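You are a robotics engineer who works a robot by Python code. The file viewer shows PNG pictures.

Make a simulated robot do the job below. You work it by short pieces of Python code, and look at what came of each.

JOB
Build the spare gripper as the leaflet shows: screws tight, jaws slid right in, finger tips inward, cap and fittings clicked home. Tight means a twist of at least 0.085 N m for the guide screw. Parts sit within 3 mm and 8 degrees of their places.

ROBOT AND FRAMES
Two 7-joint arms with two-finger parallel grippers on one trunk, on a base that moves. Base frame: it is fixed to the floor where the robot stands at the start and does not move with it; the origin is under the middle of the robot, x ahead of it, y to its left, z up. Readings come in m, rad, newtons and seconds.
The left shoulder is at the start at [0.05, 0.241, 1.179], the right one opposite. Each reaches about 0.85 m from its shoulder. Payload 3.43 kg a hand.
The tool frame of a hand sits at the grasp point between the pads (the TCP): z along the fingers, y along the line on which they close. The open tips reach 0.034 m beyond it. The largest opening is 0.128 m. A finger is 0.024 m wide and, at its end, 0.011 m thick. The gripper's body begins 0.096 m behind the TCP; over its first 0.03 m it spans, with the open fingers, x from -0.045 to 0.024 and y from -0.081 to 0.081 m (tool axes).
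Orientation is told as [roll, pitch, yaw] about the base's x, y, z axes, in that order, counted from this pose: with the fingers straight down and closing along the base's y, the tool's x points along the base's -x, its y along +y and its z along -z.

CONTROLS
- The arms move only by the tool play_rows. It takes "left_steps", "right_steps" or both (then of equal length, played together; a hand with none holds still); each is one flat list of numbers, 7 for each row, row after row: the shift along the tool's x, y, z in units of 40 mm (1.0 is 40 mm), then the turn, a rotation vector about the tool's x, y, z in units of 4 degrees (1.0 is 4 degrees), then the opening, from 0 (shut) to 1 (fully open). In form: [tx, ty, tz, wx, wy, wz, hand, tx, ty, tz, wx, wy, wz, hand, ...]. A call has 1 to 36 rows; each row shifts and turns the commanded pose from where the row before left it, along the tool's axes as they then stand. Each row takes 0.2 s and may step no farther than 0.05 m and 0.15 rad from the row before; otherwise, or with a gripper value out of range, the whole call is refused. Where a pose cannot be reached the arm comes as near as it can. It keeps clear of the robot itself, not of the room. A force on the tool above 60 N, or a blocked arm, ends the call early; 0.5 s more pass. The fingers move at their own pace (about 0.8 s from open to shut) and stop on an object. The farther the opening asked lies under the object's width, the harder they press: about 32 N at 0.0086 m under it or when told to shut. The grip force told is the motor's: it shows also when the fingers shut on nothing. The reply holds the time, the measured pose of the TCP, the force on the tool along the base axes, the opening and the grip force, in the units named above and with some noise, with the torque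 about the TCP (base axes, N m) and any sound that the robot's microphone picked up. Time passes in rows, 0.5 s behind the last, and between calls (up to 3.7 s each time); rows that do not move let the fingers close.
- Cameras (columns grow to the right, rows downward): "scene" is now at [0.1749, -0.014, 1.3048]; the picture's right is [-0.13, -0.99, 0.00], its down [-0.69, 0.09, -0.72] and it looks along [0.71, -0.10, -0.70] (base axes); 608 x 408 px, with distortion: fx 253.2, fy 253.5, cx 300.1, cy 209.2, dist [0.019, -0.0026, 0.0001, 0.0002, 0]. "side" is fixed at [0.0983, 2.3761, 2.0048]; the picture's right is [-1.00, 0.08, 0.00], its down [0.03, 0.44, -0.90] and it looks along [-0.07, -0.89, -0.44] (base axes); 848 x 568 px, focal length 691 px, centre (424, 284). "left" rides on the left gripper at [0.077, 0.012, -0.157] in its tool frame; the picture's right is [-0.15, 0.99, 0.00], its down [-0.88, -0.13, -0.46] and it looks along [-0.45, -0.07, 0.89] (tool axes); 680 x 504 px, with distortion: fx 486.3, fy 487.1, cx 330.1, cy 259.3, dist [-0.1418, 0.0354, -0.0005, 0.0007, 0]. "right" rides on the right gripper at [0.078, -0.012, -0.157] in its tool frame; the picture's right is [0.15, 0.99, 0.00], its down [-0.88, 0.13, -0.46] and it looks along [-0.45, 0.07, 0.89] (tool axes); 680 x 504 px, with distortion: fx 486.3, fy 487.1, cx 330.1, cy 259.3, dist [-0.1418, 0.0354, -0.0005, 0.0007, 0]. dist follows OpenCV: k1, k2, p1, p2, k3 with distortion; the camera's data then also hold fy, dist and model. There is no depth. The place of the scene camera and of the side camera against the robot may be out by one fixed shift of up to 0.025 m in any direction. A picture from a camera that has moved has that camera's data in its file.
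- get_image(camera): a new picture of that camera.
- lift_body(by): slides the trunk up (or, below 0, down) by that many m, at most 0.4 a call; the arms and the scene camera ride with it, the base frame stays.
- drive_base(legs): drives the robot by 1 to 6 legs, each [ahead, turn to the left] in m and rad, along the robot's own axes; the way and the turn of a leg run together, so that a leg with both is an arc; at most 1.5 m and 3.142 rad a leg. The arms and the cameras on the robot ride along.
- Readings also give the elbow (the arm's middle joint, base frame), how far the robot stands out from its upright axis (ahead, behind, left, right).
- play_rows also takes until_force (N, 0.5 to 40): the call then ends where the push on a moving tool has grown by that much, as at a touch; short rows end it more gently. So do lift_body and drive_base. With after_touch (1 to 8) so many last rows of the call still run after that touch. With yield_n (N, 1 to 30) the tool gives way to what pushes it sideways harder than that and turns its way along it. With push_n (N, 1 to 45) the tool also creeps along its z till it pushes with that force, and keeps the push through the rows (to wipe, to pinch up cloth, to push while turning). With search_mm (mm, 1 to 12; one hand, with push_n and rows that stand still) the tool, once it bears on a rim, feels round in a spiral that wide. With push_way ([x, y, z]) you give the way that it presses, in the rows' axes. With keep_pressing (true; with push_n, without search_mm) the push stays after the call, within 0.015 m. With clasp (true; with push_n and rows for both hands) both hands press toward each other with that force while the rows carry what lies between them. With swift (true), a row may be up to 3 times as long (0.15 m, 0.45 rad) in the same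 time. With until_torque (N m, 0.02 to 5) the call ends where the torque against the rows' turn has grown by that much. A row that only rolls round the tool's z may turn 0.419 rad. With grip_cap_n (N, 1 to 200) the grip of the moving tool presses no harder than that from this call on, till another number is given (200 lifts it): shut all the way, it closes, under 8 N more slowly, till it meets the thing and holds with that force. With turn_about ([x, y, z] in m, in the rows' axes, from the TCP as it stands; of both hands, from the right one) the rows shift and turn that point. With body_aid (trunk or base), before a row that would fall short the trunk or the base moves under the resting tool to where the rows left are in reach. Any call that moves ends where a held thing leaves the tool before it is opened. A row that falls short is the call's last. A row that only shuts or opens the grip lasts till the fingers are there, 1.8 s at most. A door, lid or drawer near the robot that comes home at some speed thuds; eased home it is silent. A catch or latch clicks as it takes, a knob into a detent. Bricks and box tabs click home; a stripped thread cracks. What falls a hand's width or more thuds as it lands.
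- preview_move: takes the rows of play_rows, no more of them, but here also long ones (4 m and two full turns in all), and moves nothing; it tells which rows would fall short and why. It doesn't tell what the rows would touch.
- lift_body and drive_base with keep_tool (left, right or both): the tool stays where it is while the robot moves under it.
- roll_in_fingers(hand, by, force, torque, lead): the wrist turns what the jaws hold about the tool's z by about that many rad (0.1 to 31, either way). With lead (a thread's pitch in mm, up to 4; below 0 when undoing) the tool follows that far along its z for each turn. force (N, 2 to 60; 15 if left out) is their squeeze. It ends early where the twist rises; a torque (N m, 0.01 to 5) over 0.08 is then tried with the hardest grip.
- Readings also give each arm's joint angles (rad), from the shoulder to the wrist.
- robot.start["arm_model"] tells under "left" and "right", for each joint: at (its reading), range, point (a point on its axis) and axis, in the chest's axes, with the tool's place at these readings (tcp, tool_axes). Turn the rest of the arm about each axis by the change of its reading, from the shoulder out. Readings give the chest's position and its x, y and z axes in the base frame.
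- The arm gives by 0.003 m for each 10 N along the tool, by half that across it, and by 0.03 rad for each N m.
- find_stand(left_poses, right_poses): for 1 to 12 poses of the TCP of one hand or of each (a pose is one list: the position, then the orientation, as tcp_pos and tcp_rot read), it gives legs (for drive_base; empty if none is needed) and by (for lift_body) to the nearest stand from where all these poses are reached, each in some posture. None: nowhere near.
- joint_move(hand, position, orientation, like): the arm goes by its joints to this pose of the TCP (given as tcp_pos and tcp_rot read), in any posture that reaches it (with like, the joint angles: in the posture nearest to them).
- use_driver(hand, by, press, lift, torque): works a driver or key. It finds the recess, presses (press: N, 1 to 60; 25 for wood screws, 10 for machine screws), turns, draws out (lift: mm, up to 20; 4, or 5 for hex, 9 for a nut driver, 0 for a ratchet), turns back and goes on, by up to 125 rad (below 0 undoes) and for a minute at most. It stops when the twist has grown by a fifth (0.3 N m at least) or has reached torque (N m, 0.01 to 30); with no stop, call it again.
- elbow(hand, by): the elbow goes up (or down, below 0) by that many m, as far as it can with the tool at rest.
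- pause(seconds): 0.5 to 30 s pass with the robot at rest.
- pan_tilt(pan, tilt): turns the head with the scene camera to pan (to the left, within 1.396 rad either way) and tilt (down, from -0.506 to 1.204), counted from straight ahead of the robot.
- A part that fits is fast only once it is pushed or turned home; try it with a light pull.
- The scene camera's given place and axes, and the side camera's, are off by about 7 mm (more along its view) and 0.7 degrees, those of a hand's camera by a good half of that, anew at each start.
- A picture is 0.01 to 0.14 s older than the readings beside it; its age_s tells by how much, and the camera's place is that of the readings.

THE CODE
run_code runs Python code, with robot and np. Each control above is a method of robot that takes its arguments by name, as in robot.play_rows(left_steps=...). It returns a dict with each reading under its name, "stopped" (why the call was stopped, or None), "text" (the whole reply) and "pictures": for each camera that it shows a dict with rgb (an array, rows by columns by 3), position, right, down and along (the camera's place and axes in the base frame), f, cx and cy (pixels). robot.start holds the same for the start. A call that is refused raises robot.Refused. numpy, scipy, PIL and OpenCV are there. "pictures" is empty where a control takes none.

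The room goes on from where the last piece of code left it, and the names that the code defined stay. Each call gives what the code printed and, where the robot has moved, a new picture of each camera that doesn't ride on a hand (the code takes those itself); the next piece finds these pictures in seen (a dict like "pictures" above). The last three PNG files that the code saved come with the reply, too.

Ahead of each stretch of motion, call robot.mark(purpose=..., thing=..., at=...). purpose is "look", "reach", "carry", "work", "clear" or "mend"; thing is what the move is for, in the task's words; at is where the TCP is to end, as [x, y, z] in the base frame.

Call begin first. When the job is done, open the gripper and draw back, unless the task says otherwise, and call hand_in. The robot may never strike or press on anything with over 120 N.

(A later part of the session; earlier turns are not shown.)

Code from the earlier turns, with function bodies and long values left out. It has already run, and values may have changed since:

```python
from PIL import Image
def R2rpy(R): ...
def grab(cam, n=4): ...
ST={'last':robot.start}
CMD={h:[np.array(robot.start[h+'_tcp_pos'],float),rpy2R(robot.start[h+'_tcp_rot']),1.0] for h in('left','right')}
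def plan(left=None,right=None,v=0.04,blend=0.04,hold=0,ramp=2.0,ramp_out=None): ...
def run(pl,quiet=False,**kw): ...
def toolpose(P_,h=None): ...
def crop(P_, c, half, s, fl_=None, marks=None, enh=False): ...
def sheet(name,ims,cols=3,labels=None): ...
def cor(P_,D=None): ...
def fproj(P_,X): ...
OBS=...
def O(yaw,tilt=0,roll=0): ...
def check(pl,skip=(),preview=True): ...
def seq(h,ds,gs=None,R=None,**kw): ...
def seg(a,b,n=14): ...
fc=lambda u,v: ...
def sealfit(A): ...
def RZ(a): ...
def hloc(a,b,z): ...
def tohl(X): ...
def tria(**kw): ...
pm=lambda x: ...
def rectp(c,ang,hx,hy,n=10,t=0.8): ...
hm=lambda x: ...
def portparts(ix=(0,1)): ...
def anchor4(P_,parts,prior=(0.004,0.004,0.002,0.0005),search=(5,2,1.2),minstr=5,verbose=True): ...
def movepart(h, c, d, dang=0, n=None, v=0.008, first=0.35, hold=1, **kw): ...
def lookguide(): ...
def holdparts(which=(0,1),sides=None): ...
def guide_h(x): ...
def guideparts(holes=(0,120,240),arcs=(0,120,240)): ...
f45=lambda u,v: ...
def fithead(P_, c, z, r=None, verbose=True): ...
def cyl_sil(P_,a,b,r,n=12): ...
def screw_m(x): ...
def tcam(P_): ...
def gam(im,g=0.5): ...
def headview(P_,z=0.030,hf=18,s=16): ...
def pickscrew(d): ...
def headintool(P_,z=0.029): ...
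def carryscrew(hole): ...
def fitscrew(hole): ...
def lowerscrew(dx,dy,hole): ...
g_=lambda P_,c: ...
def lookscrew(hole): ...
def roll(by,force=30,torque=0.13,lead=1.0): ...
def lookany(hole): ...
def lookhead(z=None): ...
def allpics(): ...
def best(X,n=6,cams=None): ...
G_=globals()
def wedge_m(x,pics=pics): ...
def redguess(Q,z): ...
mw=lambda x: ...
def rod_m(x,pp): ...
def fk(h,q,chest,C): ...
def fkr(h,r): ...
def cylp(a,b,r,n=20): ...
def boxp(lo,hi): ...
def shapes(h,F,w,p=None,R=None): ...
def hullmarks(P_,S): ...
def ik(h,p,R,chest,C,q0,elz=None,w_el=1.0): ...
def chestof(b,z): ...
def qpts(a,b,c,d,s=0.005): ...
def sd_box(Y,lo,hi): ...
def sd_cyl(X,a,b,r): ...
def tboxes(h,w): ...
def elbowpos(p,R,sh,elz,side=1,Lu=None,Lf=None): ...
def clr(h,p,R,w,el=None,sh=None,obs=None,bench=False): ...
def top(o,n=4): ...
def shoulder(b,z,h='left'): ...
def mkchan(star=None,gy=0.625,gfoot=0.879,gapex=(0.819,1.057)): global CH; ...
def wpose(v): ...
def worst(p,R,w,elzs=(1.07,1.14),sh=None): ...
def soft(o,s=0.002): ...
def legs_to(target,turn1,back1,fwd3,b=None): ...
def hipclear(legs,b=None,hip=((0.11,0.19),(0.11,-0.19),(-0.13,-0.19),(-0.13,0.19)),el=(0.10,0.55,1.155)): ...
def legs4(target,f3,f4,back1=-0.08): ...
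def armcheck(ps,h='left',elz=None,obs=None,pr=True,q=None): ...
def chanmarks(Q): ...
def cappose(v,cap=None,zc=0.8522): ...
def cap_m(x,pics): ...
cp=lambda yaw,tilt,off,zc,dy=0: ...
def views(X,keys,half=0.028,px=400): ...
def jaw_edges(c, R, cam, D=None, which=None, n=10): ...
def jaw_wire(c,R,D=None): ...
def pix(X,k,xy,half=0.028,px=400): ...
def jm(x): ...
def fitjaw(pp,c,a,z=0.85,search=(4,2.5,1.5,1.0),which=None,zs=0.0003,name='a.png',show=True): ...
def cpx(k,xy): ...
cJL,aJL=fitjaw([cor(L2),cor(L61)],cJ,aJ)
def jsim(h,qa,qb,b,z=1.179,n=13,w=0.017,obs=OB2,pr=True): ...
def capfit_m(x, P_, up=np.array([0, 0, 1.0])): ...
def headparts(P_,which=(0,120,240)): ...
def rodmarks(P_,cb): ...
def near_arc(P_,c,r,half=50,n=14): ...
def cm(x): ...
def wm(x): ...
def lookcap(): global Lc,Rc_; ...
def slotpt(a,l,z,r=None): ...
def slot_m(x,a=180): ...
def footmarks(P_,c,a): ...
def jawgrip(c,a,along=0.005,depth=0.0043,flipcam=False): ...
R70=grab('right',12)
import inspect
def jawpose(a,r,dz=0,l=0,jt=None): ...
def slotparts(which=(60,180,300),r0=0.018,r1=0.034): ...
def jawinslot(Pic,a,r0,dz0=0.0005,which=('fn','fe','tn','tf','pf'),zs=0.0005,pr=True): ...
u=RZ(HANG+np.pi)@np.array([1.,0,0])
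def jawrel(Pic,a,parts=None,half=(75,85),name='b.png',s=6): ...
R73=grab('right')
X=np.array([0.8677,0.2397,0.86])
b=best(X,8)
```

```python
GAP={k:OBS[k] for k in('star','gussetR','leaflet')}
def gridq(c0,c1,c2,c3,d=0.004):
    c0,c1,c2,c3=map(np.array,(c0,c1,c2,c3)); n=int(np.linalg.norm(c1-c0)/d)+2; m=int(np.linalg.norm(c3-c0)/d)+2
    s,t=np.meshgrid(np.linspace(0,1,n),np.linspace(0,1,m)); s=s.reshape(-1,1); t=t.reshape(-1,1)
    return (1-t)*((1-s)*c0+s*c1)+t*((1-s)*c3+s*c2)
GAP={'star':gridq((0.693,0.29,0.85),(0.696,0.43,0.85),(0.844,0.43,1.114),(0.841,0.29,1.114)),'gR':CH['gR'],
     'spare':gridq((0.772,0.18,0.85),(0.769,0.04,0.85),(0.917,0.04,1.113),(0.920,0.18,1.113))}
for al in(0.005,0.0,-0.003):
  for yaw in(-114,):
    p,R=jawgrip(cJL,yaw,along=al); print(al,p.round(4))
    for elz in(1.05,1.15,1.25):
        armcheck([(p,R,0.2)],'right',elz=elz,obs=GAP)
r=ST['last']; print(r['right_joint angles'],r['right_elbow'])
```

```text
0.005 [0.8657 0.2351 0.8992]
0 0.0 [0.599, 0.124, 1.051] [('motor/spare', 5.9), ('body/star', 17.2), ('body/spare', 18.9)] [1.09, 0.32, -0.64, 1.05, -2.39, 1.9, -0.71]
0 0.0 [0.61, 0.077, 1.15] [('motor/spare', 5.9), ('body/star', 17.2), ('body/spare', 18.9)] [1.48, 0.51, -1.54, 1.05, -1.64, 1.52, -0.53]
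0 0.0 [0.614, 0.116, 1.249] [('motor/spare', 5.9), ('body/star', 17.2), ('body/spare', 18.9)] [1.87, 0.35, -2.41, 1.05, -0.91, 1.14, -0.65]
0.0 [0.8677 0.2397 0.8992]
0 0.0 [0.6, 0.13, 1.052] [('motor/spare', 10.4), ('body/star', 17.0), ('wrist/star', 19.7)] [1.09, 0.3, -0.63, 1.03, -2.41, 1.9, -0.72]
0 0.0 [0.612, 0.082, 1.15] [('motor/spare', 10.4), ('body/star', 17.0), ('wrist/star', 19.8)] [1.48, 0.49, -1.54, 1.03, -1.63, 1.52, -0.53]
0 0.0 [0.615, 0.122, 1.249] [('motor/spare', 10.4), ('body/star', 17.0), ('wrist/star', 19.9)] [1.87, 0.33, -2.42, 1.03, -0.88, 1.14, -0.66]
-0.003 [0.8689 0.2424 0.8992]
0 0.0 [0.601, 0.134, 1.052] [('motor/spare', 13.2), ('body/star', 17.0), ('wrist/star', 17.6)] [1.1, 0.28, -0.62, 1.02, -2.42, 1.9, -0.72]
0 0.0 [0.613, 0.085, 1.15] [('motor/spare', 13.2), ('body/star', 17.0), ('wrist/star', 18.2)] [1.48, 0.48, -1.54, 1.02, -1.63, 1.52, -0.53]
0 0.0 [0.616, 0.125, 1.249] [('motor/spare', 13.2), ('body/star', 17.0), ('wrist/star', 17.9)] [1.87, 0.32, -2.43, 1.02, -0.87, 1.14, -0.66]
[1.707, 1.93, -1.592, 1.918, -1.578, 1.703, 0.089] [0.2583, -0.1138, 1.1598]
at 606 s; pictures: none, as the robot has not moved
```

```python
pg,Rg=jawgrip(cJL,aJL,along=0.001)
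p0=CMD['right'][0].copy(); Rc=CMD['right'][1].copy()
g1=0.018/0.128; g2=0.028/0.128
rel_=[(p0+u*0.0015,Rc,0),(p0+u*0.0025,Rc,g1),(p0+u*0.0025,Rc,g1),(p0+u*0.0025,Rc,g1)]
sv=CMD['right']; CMD['right']=list(rel_[-1]); q0=rel_[-1][0]
pre=pg+[0.0,0.002,0.035]
pl=plan(right=[(q0+[0,0,0.045],Rc,g1),(np.array([0.64,0.04,1.05]),O(-145),g2),(np.array([0.77,0.225,1.06]),O(-112),g2),(np.array([0.877,0.243,1.045]),O(-110),g2),(np.array([0.874,0.243,0.985]),Rg,g2),(pre,Rg,g2)],v=0.04,blend=0.04,hold=1)
CMD['right']=sv
pl={'right':rel_+pl['right']}
ob=dict(GAP); ob['rod']=OBS['rod']
for elz in(1.16,):
    o=armcheck(pl['right'],'right',elz=elz,obs=ob,pr=False)
    for (p,R,g),x in zip(pl['right'],o): print(p.round(3),round(g*128),*x)
check(pl)
```

```text
[ 0.55  -0.115  0.962] 0 0 0.0 [0.252, -0.114, 1.16] [('tip-/rod', 12.4), ('tip+/rod', 12.4), ('fin-/rod', 15.9)] [1.72, 1.94, -1.6, 1.93, -1.58, 1.7, 0.08]
[ 0.549 -0.115  0.962] 18 1 0.0 [0.251, -0.113, 1.16] [('tip+/rod', 14.4), ('tip-/rod', 15.4), ('fin+/rod', 17.6)] [1.72, 1.94, -1.6, 1.93, -1.58, 1.7, 0.08]
[ 0.549 -0.115  0.962] 18 2 0.0 [0.251, -0.113, 1.16] [('tip+/rod', 14.4), ('tip-/rod', 15.4), ('fin+/rod', 17.6)] [1.72, 1.94, -1.6, 1.93, -1.58, 1.7, 0.08]
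[ 0.549 -0.115  0.962] 18 3 0.0 [0.251, -0.113, 1.16] [('tip+/rod', 14.4), ('tip-/rod', 15.4), ('fin+/rod', 17.6)] [1.72, 1.94, -1.6, 1.93, -1.58, 1.7, 0.08]
[ 0.549 -0.115  0.972] 18 4 0.0 [0.252, -0.114, 1.16] [('tip+/rod', 14.4), ('tip-/rod', 15.4), ('fin+/rod', 24.3)] [1.73, 1.94, -1.57, 1.93, -1.57, 1.73, 0.09]
[ 0.55  -0.113  0.998] 18 5 0.0 [0.259, -0.115, 1.16] [('tip+/rod', 21.0), ('tip-/rod', 23.1), ('fin+/rod', 47.6)] [1.75, 1.92, -1.5, 1.92, -1.55, 1.82, 0.09]
[ 0.564 -0.09   1.014] 20 6 0.0 [0.278, -0.118, 1.16] [('tip+/rod', 33.0), ('tip-/rod', 46.0), ('fin+/rod', 62.0)] [1.81, 1.85, -1.5, 1.94, -1.52, 1.87, 0.09]
[ 0.582 -0.059  1.023] 22 7 0.0 [0.305, -0.121, 1.16] [('tip+/rod', 49.9), ('fin+/rod', 73.8), ('tip-/rod', 73.9)] [1.91, 1.77, -1.58, 1.98, -1.5, 1.9, 0.08]
[ 0.6   -0.028  1.031] 24 8 0.0 [0.335, -0.121, 1.161] [('tip+/rod', 77.6), ('fin+/rod', 95.9), ('tip-/rod', 103.5)] [2.2, 1.68, -1.84, 1.99, -1.48, 1.93, 0.08]
[0.618 0.003 1.04 ] 26 9 0.0 [0.362, -0.119, 1.176] [('cam/wall', 247.1), ('elbow/rod', 250.4), ('fore/rod', 250.7)] [2.9, 1.59, -2.55, 2.0, -1.44, 1.9, 0.06]
[0.637 0.034 1.047] 28 10 0.0 [0.402, -0.111, 1.163] [('elbow/rod', 214.2), ('upper/rod', 227.5), ('fore/rod', 227.7)] [1.11, 1.43, -0.7, 1.98, -1.46, 1.98, 0.04]
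[0.657 0.065 1.051] 28 11 0.0 [0.438, -0.099, 1.164] [('elbow/rod', 195.0), ('upper/rod', 209.6), ('fore/rod', 211.1)] [1.33, 1.31, -0.91, 1.95, -1.47, 1.99, 0.03]
[0.679 0.096 1.053] 28 12 0.0 [0.471, -0.083, 1.166] [('elbow/rod', 182.2), ('upper/rod', 197.9), ('fore/rod', 198.8)] [1.42, 1.2, -1.01, 1.9, -1.48, 1.99, -0.0]
[0.701 0.127 1.055] 28 13 0.0 [0.503, -0.063, 1.168] [('elbow/rod', 176.0), ('cam/wall', 192.2), ('upper/rod', 192.4)] [1.47, 1.08, -1.06, 1.84, -1.5, 1.99, -0.04]
[0.723 0.158 1.056] 28 14 0.0 [0.532, -0.04, 1.17] [('tip+/spare', 105.7), ('fin+/spare', 112.2), ('cam/star', 121.0)] [1.5, 0.96, -1.1, 1.76, -1.53, 1.99, -0.1]
[0.744 0.189 1.058] 28 15 0.0 [0.557, -0.013, 1.172] [('tip+/spare', 84.7), ('fin+/spare', 94.1), ('tip-/star', 95.7)] [1.52, 0.84, -1.12, 1.67, -1.56, 1.99, -0.18]
[0.769 0.215 1.058] 28 16 0.0 [0.579, 0.016, 1.174] [('tip-/star', 63.7), ('tip+/star', 69.7), ('fin-/star', 70.7)] [1.53, 0.73, -1.13, 1.55, -1.61, 1.99, -0.27]
[0.801 0.23  1.056] 28 17 0.0 [0.596, 0.044, 1.172] [('tip-/star', 40.1), ('fin-/star', 44.7), ('tip+/spare', 51.0)] [1.53, 0.62, -1.12, 1.38, -1.69, 1.99, -0.39]
[0.838 0.236 1.051] 28 18 0.0 [0.611, 0.077, 1.169] [('fin-/star', 31.1), ('tip-/star', 35.7), ('tip+/spare', 36.6)] [1.52, 0.5, -1.07, 1.17, -1.81, 1.99, -0.53]
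[0.868 0.242 1.04 ] 28 19 0.0 [0.622, 0.112, 1.162] [('body/star', 24.8), ('fin-/star', 26.0), ('body/wall', 28.8)] [1.49, 0.38, -0.96, 0.97, -1.99, 1.99, -0.66]
[0.875 0.243 1.009] 28 20 0.0 [0.621, 0.108, 1.16] [('body/star', 4.5), ('body/spare', 18.0), ('body/wall', 21.8)] [1.49, 0.4, -1.09, 0.95, -1.9, 1.88, -0.62]
[0.872 0.242 0.972] 28 21 0.0 [0.616, 0.092, 1.16] [('body/star', 1.3), ('body/spare', 16.0), ('motor/spare', 23.6)] [1.5, 0.45, -1.29, 1.0, -1.76, 1.74, -0.55]
[0.869 0.241 0.944] 28 22 0.0 [0.613, 0.084, 1.16] [('body/star', 2.4), ('motor/spare', 15.1), ('body/spare', 15.6)] [1.51, 0.48, -1.43, 1.04, -1.68, 1.64, -0.53]
[0.867 0.241 0.934] 28 23 0.0 [0.612, 0.082, 1.16] [('body/star', 2.9), ('motor/spare', 12.8), ('body/spare', 16.6)] [1.51, 0.49, -1.47, 1.05, -1.65, 1.61, -0.52]
[0.867 0.241 0.934] 28 24 0.0 [0.612, 0.081, 1.16] [('body/star', 2.9), ('motor/spare', 12.8), ('body/spare', 16.6)] [1.51, 0.49, -1.47, 1.05, -1.65, 1.61, -0.52]
right 25 rows; min clearance [(0.0, 'leaflet', 0, 22), (0.0, 'leaflet', 0, 23), (0.0, 'leaflet', 0, 24)]
every row is in reach
at 606 s; pictures: scene, side
```

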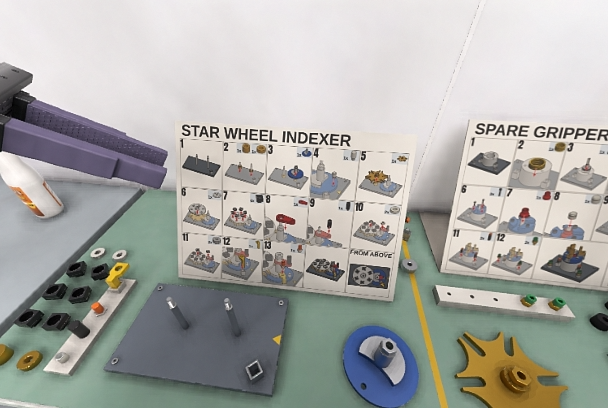

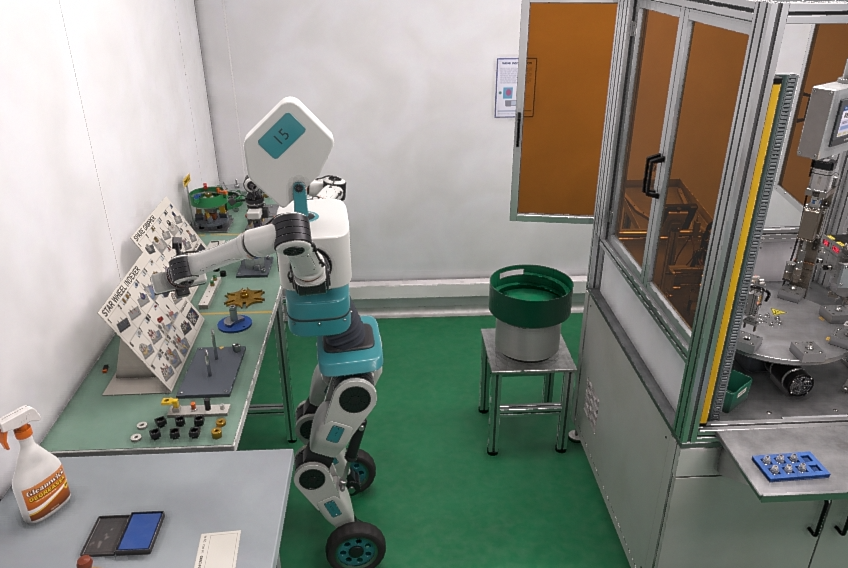

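```python
from scipy.optimize import minimize
def gapclr(x,z,elz=1.16,w=0.026):
    p=np.array([x[0],x[1],z]); R=O(x[2]*1000); el=np.array([0.613,0.085,elz]); sh=np.array([0.322,0.188,1.176])
    return clr('right',p,R,w,el,sh,obs=GAP)
DESC={}
x=np.array([pg[0],pg[1],aJL/1000])
for z in(0.915,0.93,0.945,0.96,0.98,1.0,1.02,1.04):
    xp=x.copy()
    so=minimize(lambda x:soft(gapclr(x,z))+30*((x-xp)**2*[1,1,0.3]).sum(),x,method='Nelder-Mead',options=dict(xatol=2e-4,fatol=1e-5,initial_simplex=x+np.vstack([np.zeros(3),np.eye(3)*0.004])))
    x=so.x; DESC[z]=x.copy(); print(z,x[:2].round(4),round(x[2]*1000,1),top(gapclr(x,z),5))
```

```text
0.915 [0.8737 0.2434] -120.1 [('motor/spare', 14.5), ('body/star', 14.7), ('wrist/star', 20.7), ('body/spare', 21.0), ('flange/star', 22.9)]
0.93 [0.8803 0.2439] -123.3 [('body/star', 13.7), ('motor/spare', 15.3), ('body/spare', 17.7), ('body/wall', 17.7), ('cam/wall', 24.1)]
0.945 [0.8848 0.2427] -124.0 [('body/star', 11.4), ('body/wall', 13.3), ('body/spare', 14.0), ('motor/spare', 14.5), ('cam/wall', 18.6)]
0.96 [0.8883 0.241 ] -123.5 [('body/star', 8.5), ('body/wall', 9.7), ('body/spare', 10.6), ('motor/spare', 14.3), ('cam/wall', 15.6)]
0.98 [0.8896 0.2398] -122.8 [('body/star', 8.0), ('body/wall', 8.3), ('body/spare', 9.8), ('cam/wall', 15.5), ('motor/spare', 18.6)]
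1.0 [0.8896 0.2391] -122.4 [('body/wall', 8.1), ('body/star', 8.3), ('body/spare', 9.7), ('cam/wall', 15.9), ('motor/spare', 26.4)]
1.02 [0.8894 0.2387] -122.2 [('body/wall', 8.3), ('body/star', 8.5), ('body/spare', 9.9), ('cam/wall', 16.4), ('wrist/wall', 26.7)]
1.04 [0.8786 0.2392] -124.5 [('body/wall', 19.5), ('body/star', 22.0), ('cam/wall', 23.9), ('body/spare', 24.3), ('fin-/star', 30.1)]
at 606 s; pictures: none, as the robot has not moved
```

```python
DESC={}
x=np.array([0.883,0.243,-0.09])
for z in(1.04,1.02,1.0,0.98,0.96,0.945,0.93,0.915,0.905):
    xp=x.copy() if z>0.95 else np.array([pg[0],pg[1],aJL/1000])
    wt=30 if z>0.95 else (5 if z>0.935 else 10 if z>0.92 else 40)
    so=minimize(lambda x:soft(gapclr(x,z))+wt*((x-xp)**2*[1,1,0.3]).sum(),x,method='Nelder-Mead',options=dict(xatol=2e-4,fatol=1e-5,initial_simplex=x+np.vstack([np.zeros(3),np.eye(3)*0.004])))
    x=so.x; DESC[z]=x.copy(); print(z,x[:2].round(4),round(x[2]*1000,1),top(gapclr(x,z),5))
```

```text
1.04 [0.8778 0.2431] -91.3 [('body/wall', 23.8), ('body/star', 31.2), ('fin-/star', 34.8), ('motor/spare', 37.1), ('wrist/wall', 37.9)]
1.02 [0.8753 0.2409] -89.8 [('body/star', 25.2), ('body/wall', 25.6), ('motor/spare', 27.9), ('body/spare', 37.2), ('fin-/star', 37.3)]
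1.0 [0.8724 0.2425] -87.7 [('motor/spare', 23.2), ('body/star', 24.7), ('body/wall', 27.9), ('cam/star', 36.0), ('fin-/star', 37.8)]
0.98 [0.8721 0.2437] -86.1 [('cam/star', 16.0), ('motor/spare', 20.5), ('body/star', 24.3), ('flange/star', 25.8), ('body/wall', 27.6)]
0.96 [0.8793 0.2435] -95.8 [('cam/star', 15.3), ('body/star', 16.5), ('motor/spare', 16.7), ('body/wall', 20.5), ('flange/star', 26.3)]
0.945 [0.8819 0.2436] -95.1 [('cam/star', 17.0), ('motor/spare', 17.0), ('body/star', 17.2), ('body/wall', 18.3), ('flange/star', 27.8)]
0.93 [0.8793 0.2427] -97.0 [('motor/spare', 15.7), ('body/star', 16.2), ('cam/star', 16.5), ('body/wall', 20.2), ('flange/star', 26.8)]
0.915 [0.8693 0.2405] -103.5 [('motor/spare', 12.1), ('body/star', 12.7), ('cam/star', 15.4), ('wrist/star', 20.9), ('flange/star', 23.0)]
0.905 [0.8709 0.2437] -116.9 [('motor/spare', 14.6), ('body/star', 16.3), ('wrist/star', 18.1), ('flange/star', 21.1), ('body/spare', 25.2)]
at 606 s; pictures: none, as the robot has not moved
```

```python
g2=0.032/0.128
robot.mark(purpose='clear',thing='jaw',at=(rel_[-1][0]+[0,0,0.04]).tolist())
sv=CMD['right']; CMD['right']=list(rel_[-1]); q0=rel_[-1][0]
top1=np.array([0.876,0.243,1.02])
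pl=plan(right=[(q0+[0,0,0.045],Rc,g1),(np.array([0.64,0.04,1.02]),O(-140),g2),(np.array([0.76,0.22,1.025]),O(-98),g2),(np.array([0.82,0.243,1.025]),O(-92),g2),(top1,O(-92),g2)],v=0.04,blend=0.04,hold=1)
CMD['right']=sv
o=armcheck(rel_+pl['right'],'right',elz=1.16,obs=ob,pr=False)
print(min((x[3][0][1],x[3][0][0],x[0]) for x in o[5:]),[x[3][0] for x in o[-8:]])
ok=min(x[3][0][1] for x in o)>11
if ok:
    r=run({'right':rel_+pl['right'][:2]})
    R74=grab('right',2); G_['R74']=R74
    robot.mark(purpose='reach',thing='jaw',at=pg.tolist())
    r=run({'right':pl['right'][2:]})
    print(r['right_joint angles'],r['right_elbow'])
    R75=grab('right'); G_['R75']=R75
    Q=cor(R75)
    marks=[fproj(Q,seg((0.693,0.29,0.85),(0.841,0.29,1.114),30)),fproj(Q,seg((0.8415,0.30,1.114),(0.841,0.29,1.114),5)),fproj(Q,seg((0.772,0.18,0.85),(0.92,0.18,1.113),30))]+[fproj(Q,e) for e in jaw_wire(cJL,RZ(np.radians(aJL)))]
    marks=[m[m[:,0]>-1000] for m in marks]; marks=[m for m in marks if len(m)>1]
    Image.fromarray(crop(R75,(340,252),(340,252),2,marks=marks)[0]).save('a.png')
    Image.fromarray(crop(R74,(340,252),(340,252),2)[0]).save('b.png')
```

```text
(20.7, 'tip+/rod', 5) [('tip+/spare', 84.2), ('tip+/spare', 70.1), ('body/star', 54.9), ('body/star', 33.3), ('body/star', 23.9), ('body/star', 22.3), ('body/star', 21.8), ('body/star', 21.8)]
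right pos [ 0.548  -0.1142  0.9976] rpy [  0.   -0.2 179.2] err mm [-2.3 -0.9  0.3] F [-0.3, 0.4, 0.2] T [0.0, 0.0, -0.03] w 0.018 gf 0.1
  t 607.5 stopped: None | base [0.2519, 0.4252, 0.071] chest z 1.1748 ["right joints allow a turn about the tool's z of: [2.793, -2.967]", 'stops so far: 3']
right pos [0.8743 0.2418 1.0199] rpy [ -0.3  -0.1 -92.1] err mm [-1.7 -1.2 -0.1] F [-0.2, 0.2, 1.0] T [-0.02, -0.02, -0.04] w 0.0321 gf 0.1
  t 611.1 stopped: None | base [0.2519, 0.4252, 0.071] chest z 1.176 ["right joints allow a turn about the tool's z of: [3.84, -1.92]", 'stops so far: 3']
[1.707, 0.44, -1.56, 0.939, -1.51, 1.703, -0.956] [0.617, 0.098, 1.2163]
at 611 s; pictures: scene, side, a.png, b.png
```

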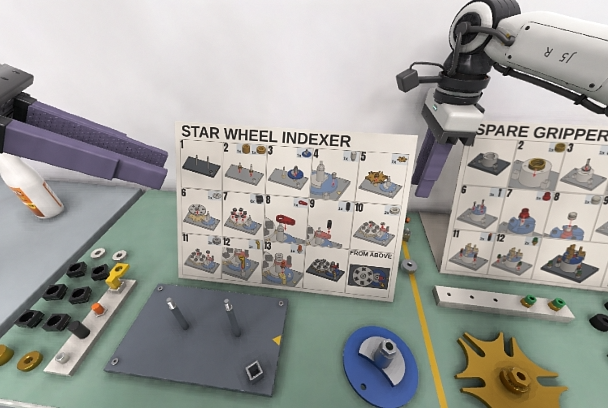

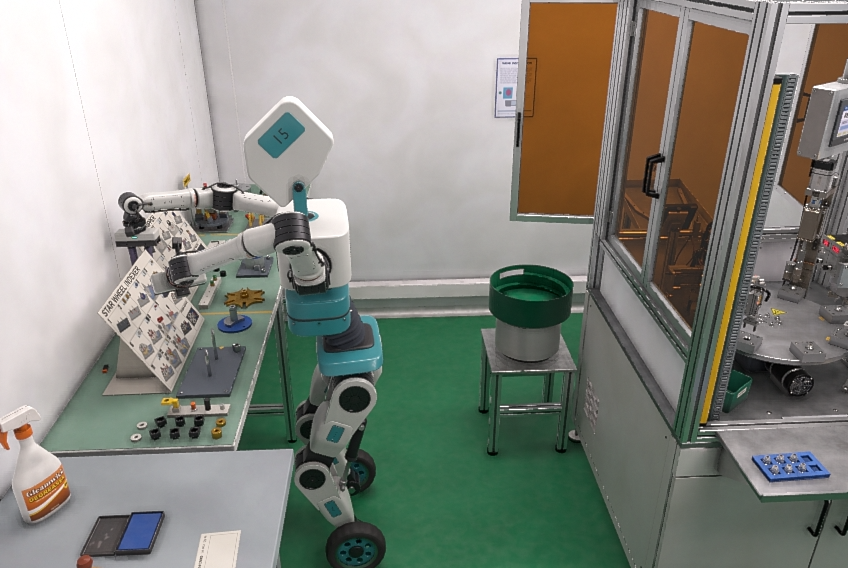

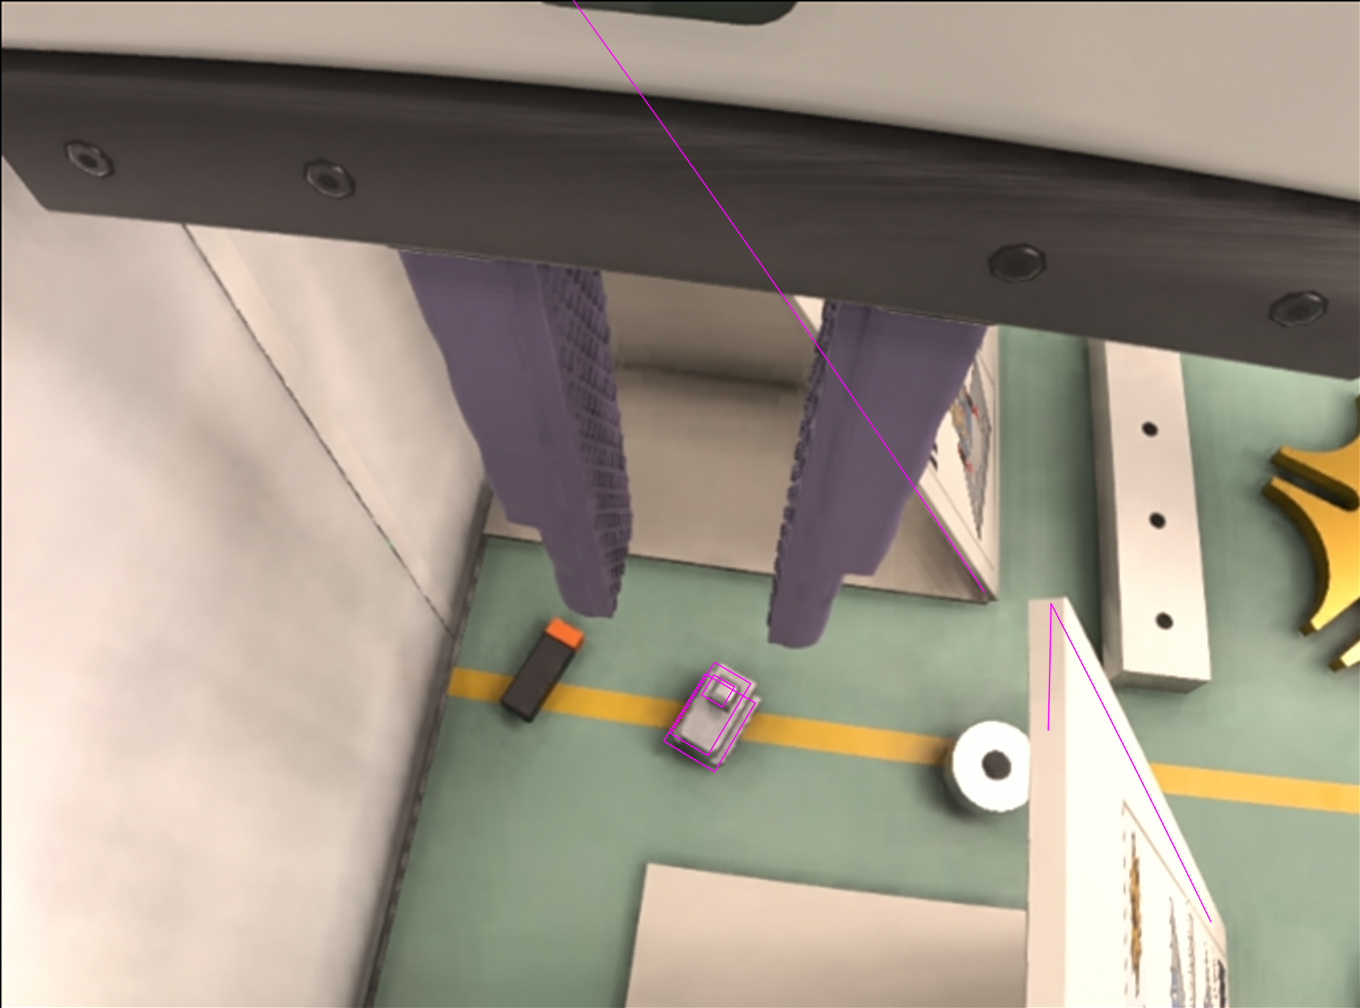

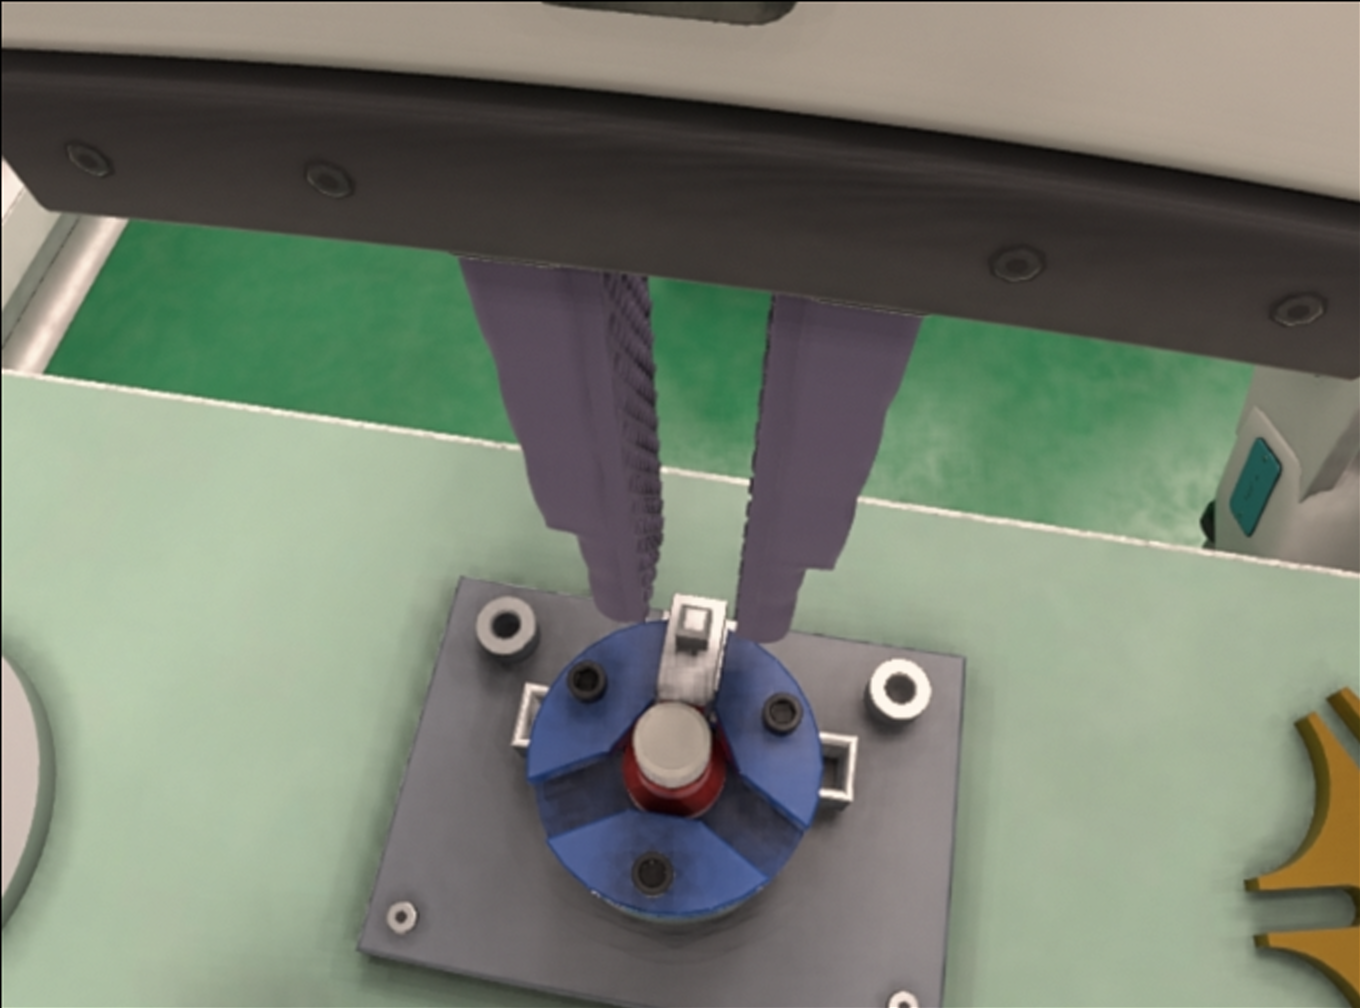

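```python
pl=plan(right=[(np.array([0.880,0.2435,0.97]),O(-94),g2),(np.array([0.881,0.2435,0.948]),O(-95),g2),(np.array([0.879,0.2427,0.93]),O(-97),g2)],v=0.02,blend=0.01,hold=1)
r=run(pl)
print(r['right_joint angles'],r['right_elbow'])
R76=grab('right'); G_['R76']=R76
c,a=fitjaw([cor(R76)],cJL,aJL,which=('fn','fe','tn','tf','pf','pe','to'),name='b.png')
Q=cor(R76)
marks=[fproj(Q,seg((0.772,0.18,0.85),(0.92,0.18,1.113),30))]
marks=[m[m[:,0]>-1000] for m in marks]
Image.fromarray(crop(R76,(340,252),(340,252),2,marks=marks)[0]).save('a.png')
print(toolpose(R76)[0],CMD['right'][0])
```

```text
right pos [0.8808 0.2415 0.9281] rpy [ -0.2  -0.1 -96.9] err mm [ 1.8 -1.2 -1.9] F [0.3, 0.2, 0.1] T [0.0, -0.03, 0.04] w 0.0321 gf 0.1
  t 613.1 stopped: None | base [0.2519, 0.4252, 0.071] chest z 1.176 ["right joints allow a turn about the tool's z of: [3.84, -2.094]", 'stops so far: 3']
[1.562, 0.442, -1.593, 0.941, -1.56, 1.548, -0.878] [0.6179, 0.0962, 1.173]
fit [0.86727, 0.24036, 0.84995, -0.20004] sd(mm) [0.11 0.18 0.31 1.35] n 28 med px 0.26
jaw [0.8673 0.2404 0.8499] -114.6
[0.8787 0.2406 0.9288] [0.879  0.2427 0.93  ]
at 613 s; pictures: scene, side, b.png, a.png
```

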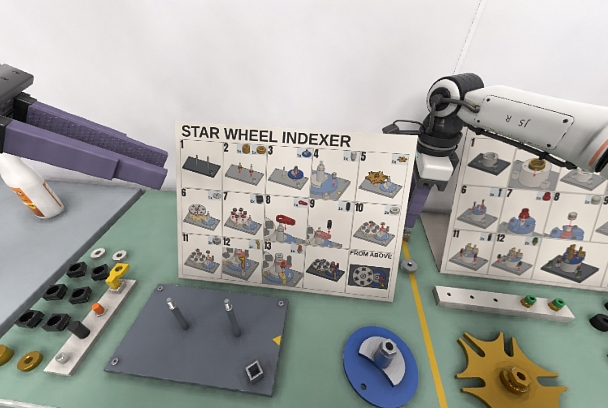

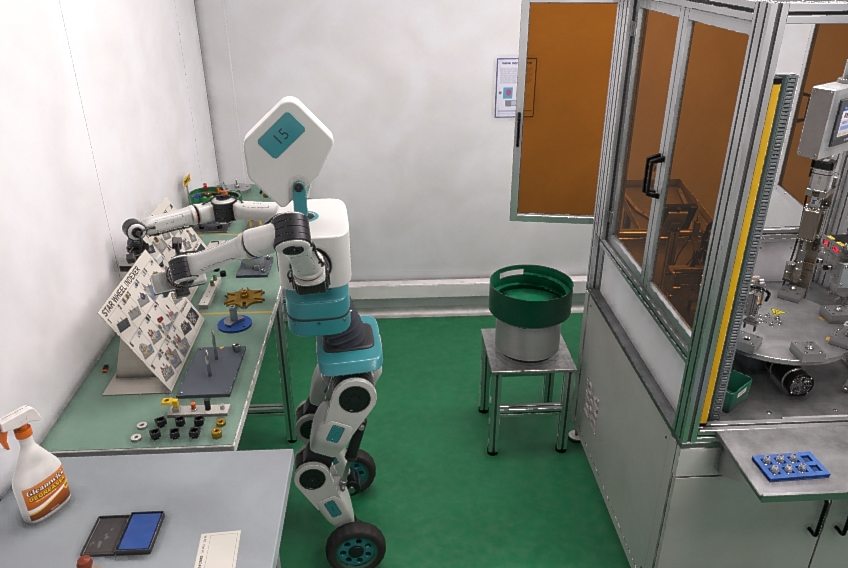

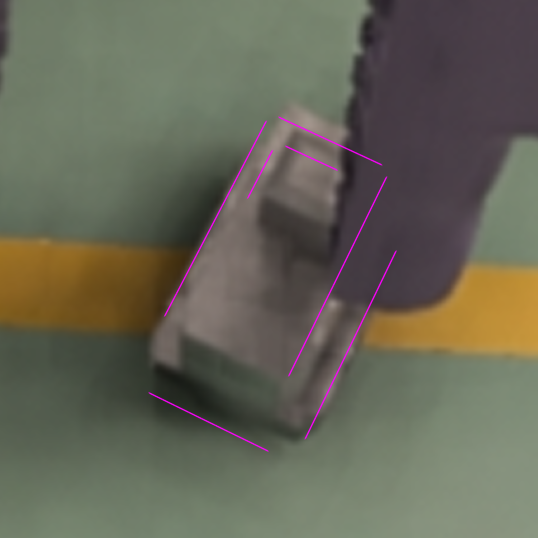

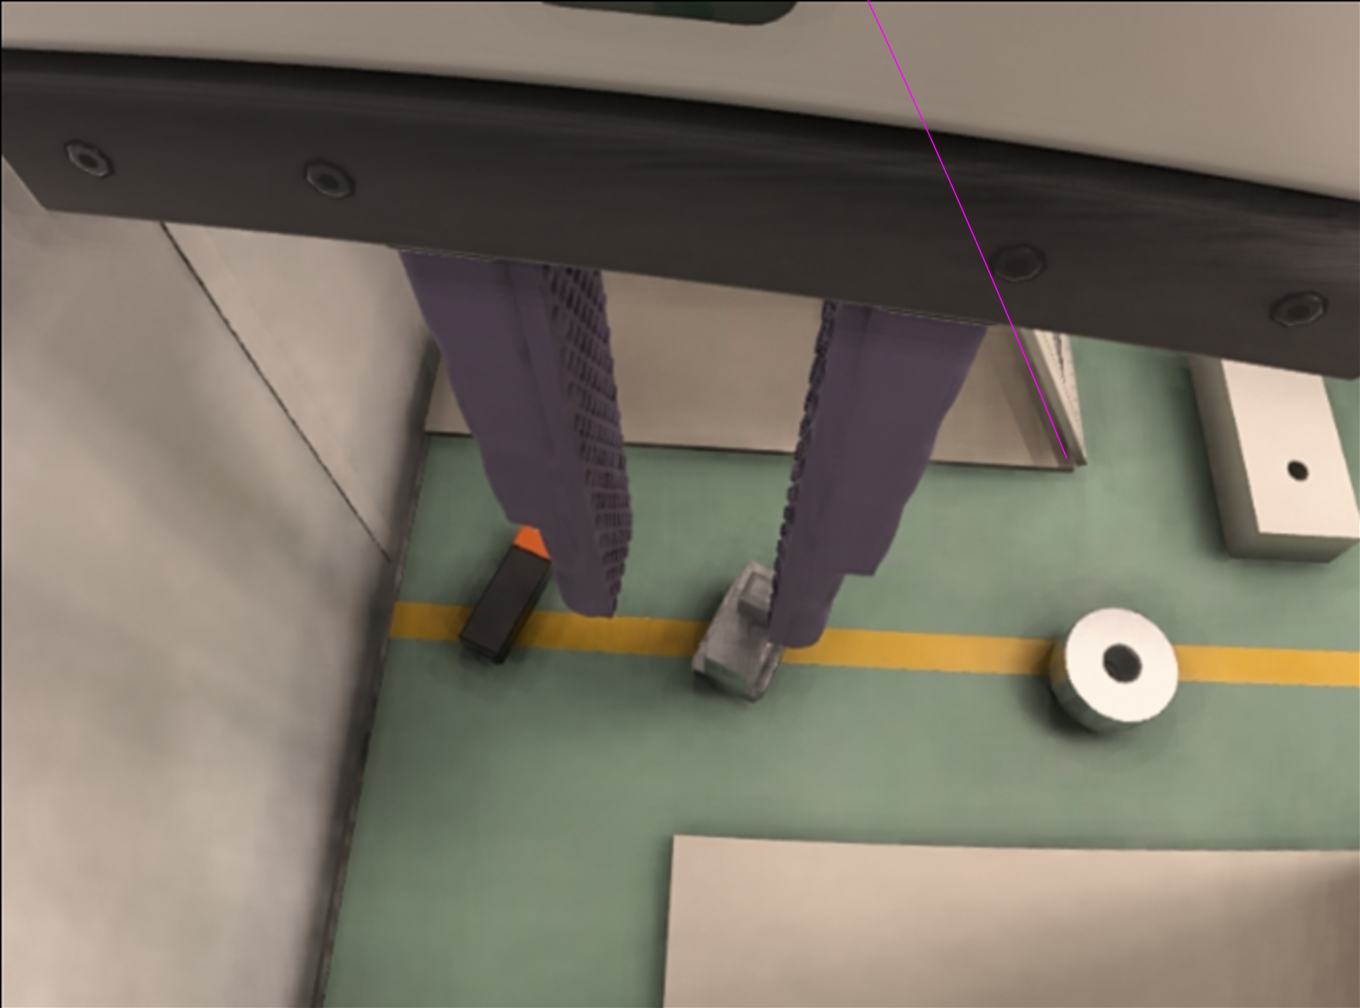

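```python
c,a=fitjaw([cor(R76)],[0.8666,0.2389],-114.3,which=('fn','fe','tf','pf','pe','to','ti'),search=(2,1.5,1),name='b.png')
off=CMD['right'][0]-toolpose(R76)[0]
pg,Rg=jawgrip(c+[off[0],off[1],0],a,along=0.001); pg[2]=0.9003
print(pg,a)
g3=0.026/0.128
pl=plan(right=[(np.array([0.8705,0.2415,0.916]),O(-105),g2),(pg+[0.001,0.001,0.006],O(a+2),g3),(pg,Rg,g3)],v=0.012,blend=0.005,hold=1)
o=armcheck(pl['right'],'right',obs=GAP,pr=False); print([x[3][0] for x in o])
r=run(pl)
R77=grab('right'); G_['R77']=R77
c2,a2=fitjaw([cor(R77)],c,a,which=('fn','fe','tn','tf','pf','pe','to','ti'),search=(3,1.5,1),name='a.png')
p,R=toolpose(R77); print('jaw in tool',((c2-p)@R).round(4),'rpy',np.degrees(R2rpy(R)).round(1))
```

```text
fit [0.86587, 0.23865, 0.84989, -0.20655] sd(mm) [0.08 0.14 0.34 1.06] n 41 med px 0.26
jaw [0.8659 0.2386 0.8499] -118.3
[0.8656 0.2398 0.9003] -118.34532593531992
[('motor/spare', 15.4), ('body/star', 14.6), ('body/star', 13.1), ('body/star', 11.8), ('body/star', 10.8), ('body/star', 10.3), ('body/star', 10.5), ('body/star', 11.2), ('motor/spare', 11.7), ('motor/spare', 11.6), ('motor/spare', 11.0), ('motor/spare', 10.7), ('motor/spare', 10.7)]
right pos [0.8667 0.2401 0.9008] rpy [   0.    -0.2 -118.4] err mm [1.1 0.3 0.5] F [0.2, 0.7, 0.2] T [-0.01, -0.05, 0.0] w 0.0262 gf 0.1
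  t 616.3 stopped: None | base [0.2519, 0.4252, 0.071] chest z 1.176 ["right joints allow a turn about the tool's z of: [3.316, -2.443]", 'stops so far: 3']
fit [0.86663, 0.23849, 0.85005, -0.19993] sd(mm) [0.07 0.11 0.27 0.71] n 51 med px 0.14
jaw [0.8666 0.2385 0.85  ] -114.6
jaw in tool [ 0.0002 -0.0004  0.0494] rpy [   0.    -0.1 -118.4]
at 616 s; pictures: scene, side, b.png, a.png
```

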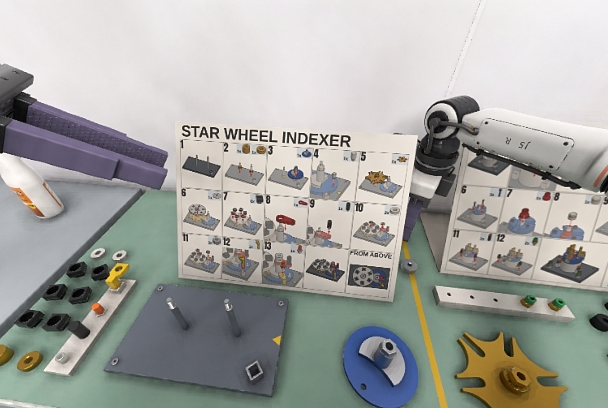

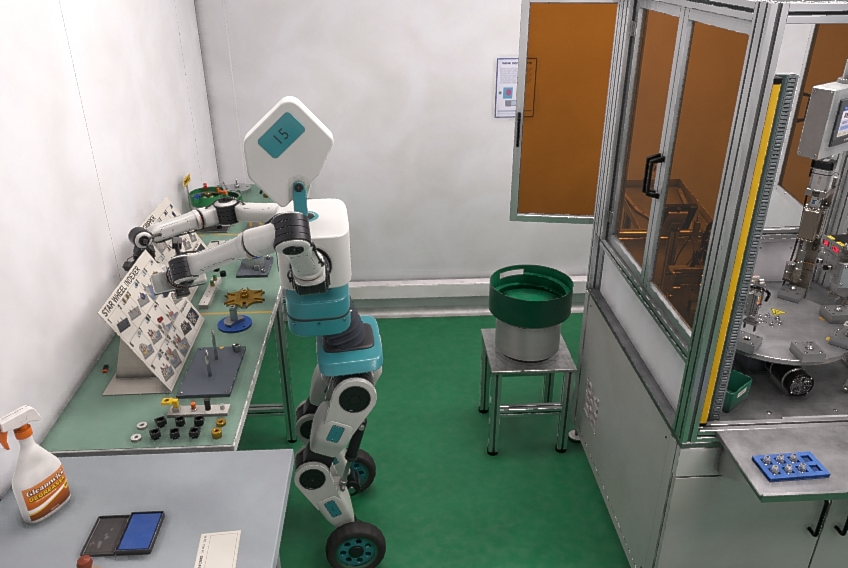

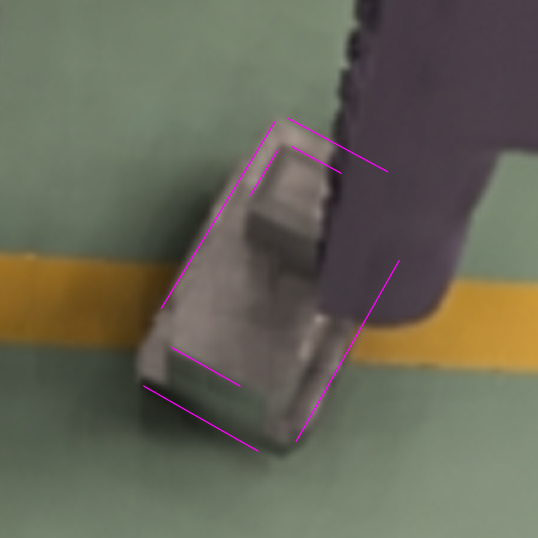

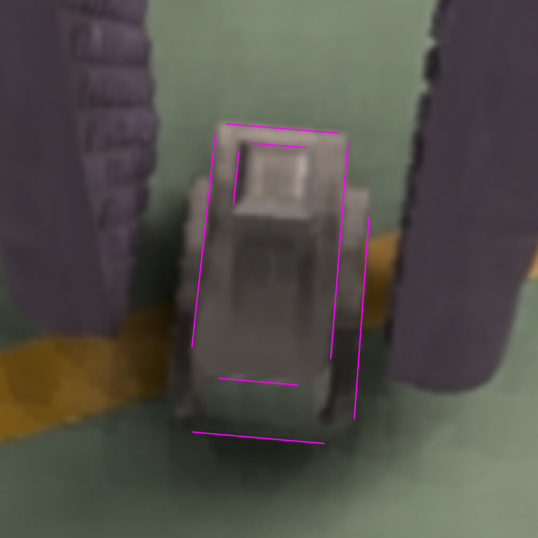

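```python
p0=CMD['right'][0].copy(); Rg=O(-114.7); d=RZ(np.radians(-114.7))@np.array([0.0012,-0.0003,0])
robot.mark(purpose='reach',thing='jaw',at=(p0+d).tolist())
r=run({'right':[(p0+d*0.6,O(-116),0.022/0.128),(p0+d,Rg,0.019/0.128),(p0+d,Rg,0),(p0+d,Rg,0),(p0+d,Rg,0)]})
R78=grab('right'); G_['R78']=R78
c2,a2=fitjaw([cor(R78)],c2,a2,which=('fn','fe','tf','pf','pe','to','ti'),search=(3,1.5,1),name='a.png')
p,R=toolpose(R78); print('jaw in tool',((c2-p)@R).round(4),'rpy',np.degrees(R2rpy(R)).round(1))
# same fit on the earlier held jaw, for comparison
c3,a3=fitjaw([cor(R70)],[0.5133,0.0176],-122.3,which=('fn','fe','tf','pf','pe','to','ti'),search=(3,1.5,1),name='b.png')
p3,R3=toolpose(R70); print('jaw M in tool',((c3-p3)@R3).round(4),'rpy',np.degrees(R2rpy(R3)).round(1))
```

```text
right pos [0.8682 0.2377 0.8994] rpy [  -0.1   -0.1 -114.7] err mm [ 3.3 -1.2 -0.9] F [-0.8, -0.9, -0.8] T [-0.04, 0.01, 0.0] w 0.0134 gf 32.2
  t 617.9 stopped: None | base [0.2519, 0.4252, 0.071] chest z 1.176 ["right joints allow a turn about the tool's z of: [3.491, -2.443]", 'stops so far: 3']
fit [0.86566, 0.23839, 0.85003, -0.20203] sd(mm) [0.09 0.12 0.3  1.32] n 28 med px 0.19
jaw [0.8657 0.2384 0.85  ] -115.8
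jaw in tool [0.0017 0.0001 0.0489] rpy [  -0.    -0.2 -114.7]
fit [0.51357, 0.01738, 0.84998, -0.21223] sd(mm) [0.07 0.12 0.28 0.71] n 33 med px 0.12
jaw [0.5136 0.0174 0.85  ] -121.6
jaw M in tool [0.0048 0.0001 0.049 ] rpy [   0.2   -0.  -122. ]
at 618 s; pictures: scene, side, a.png, b.png
```

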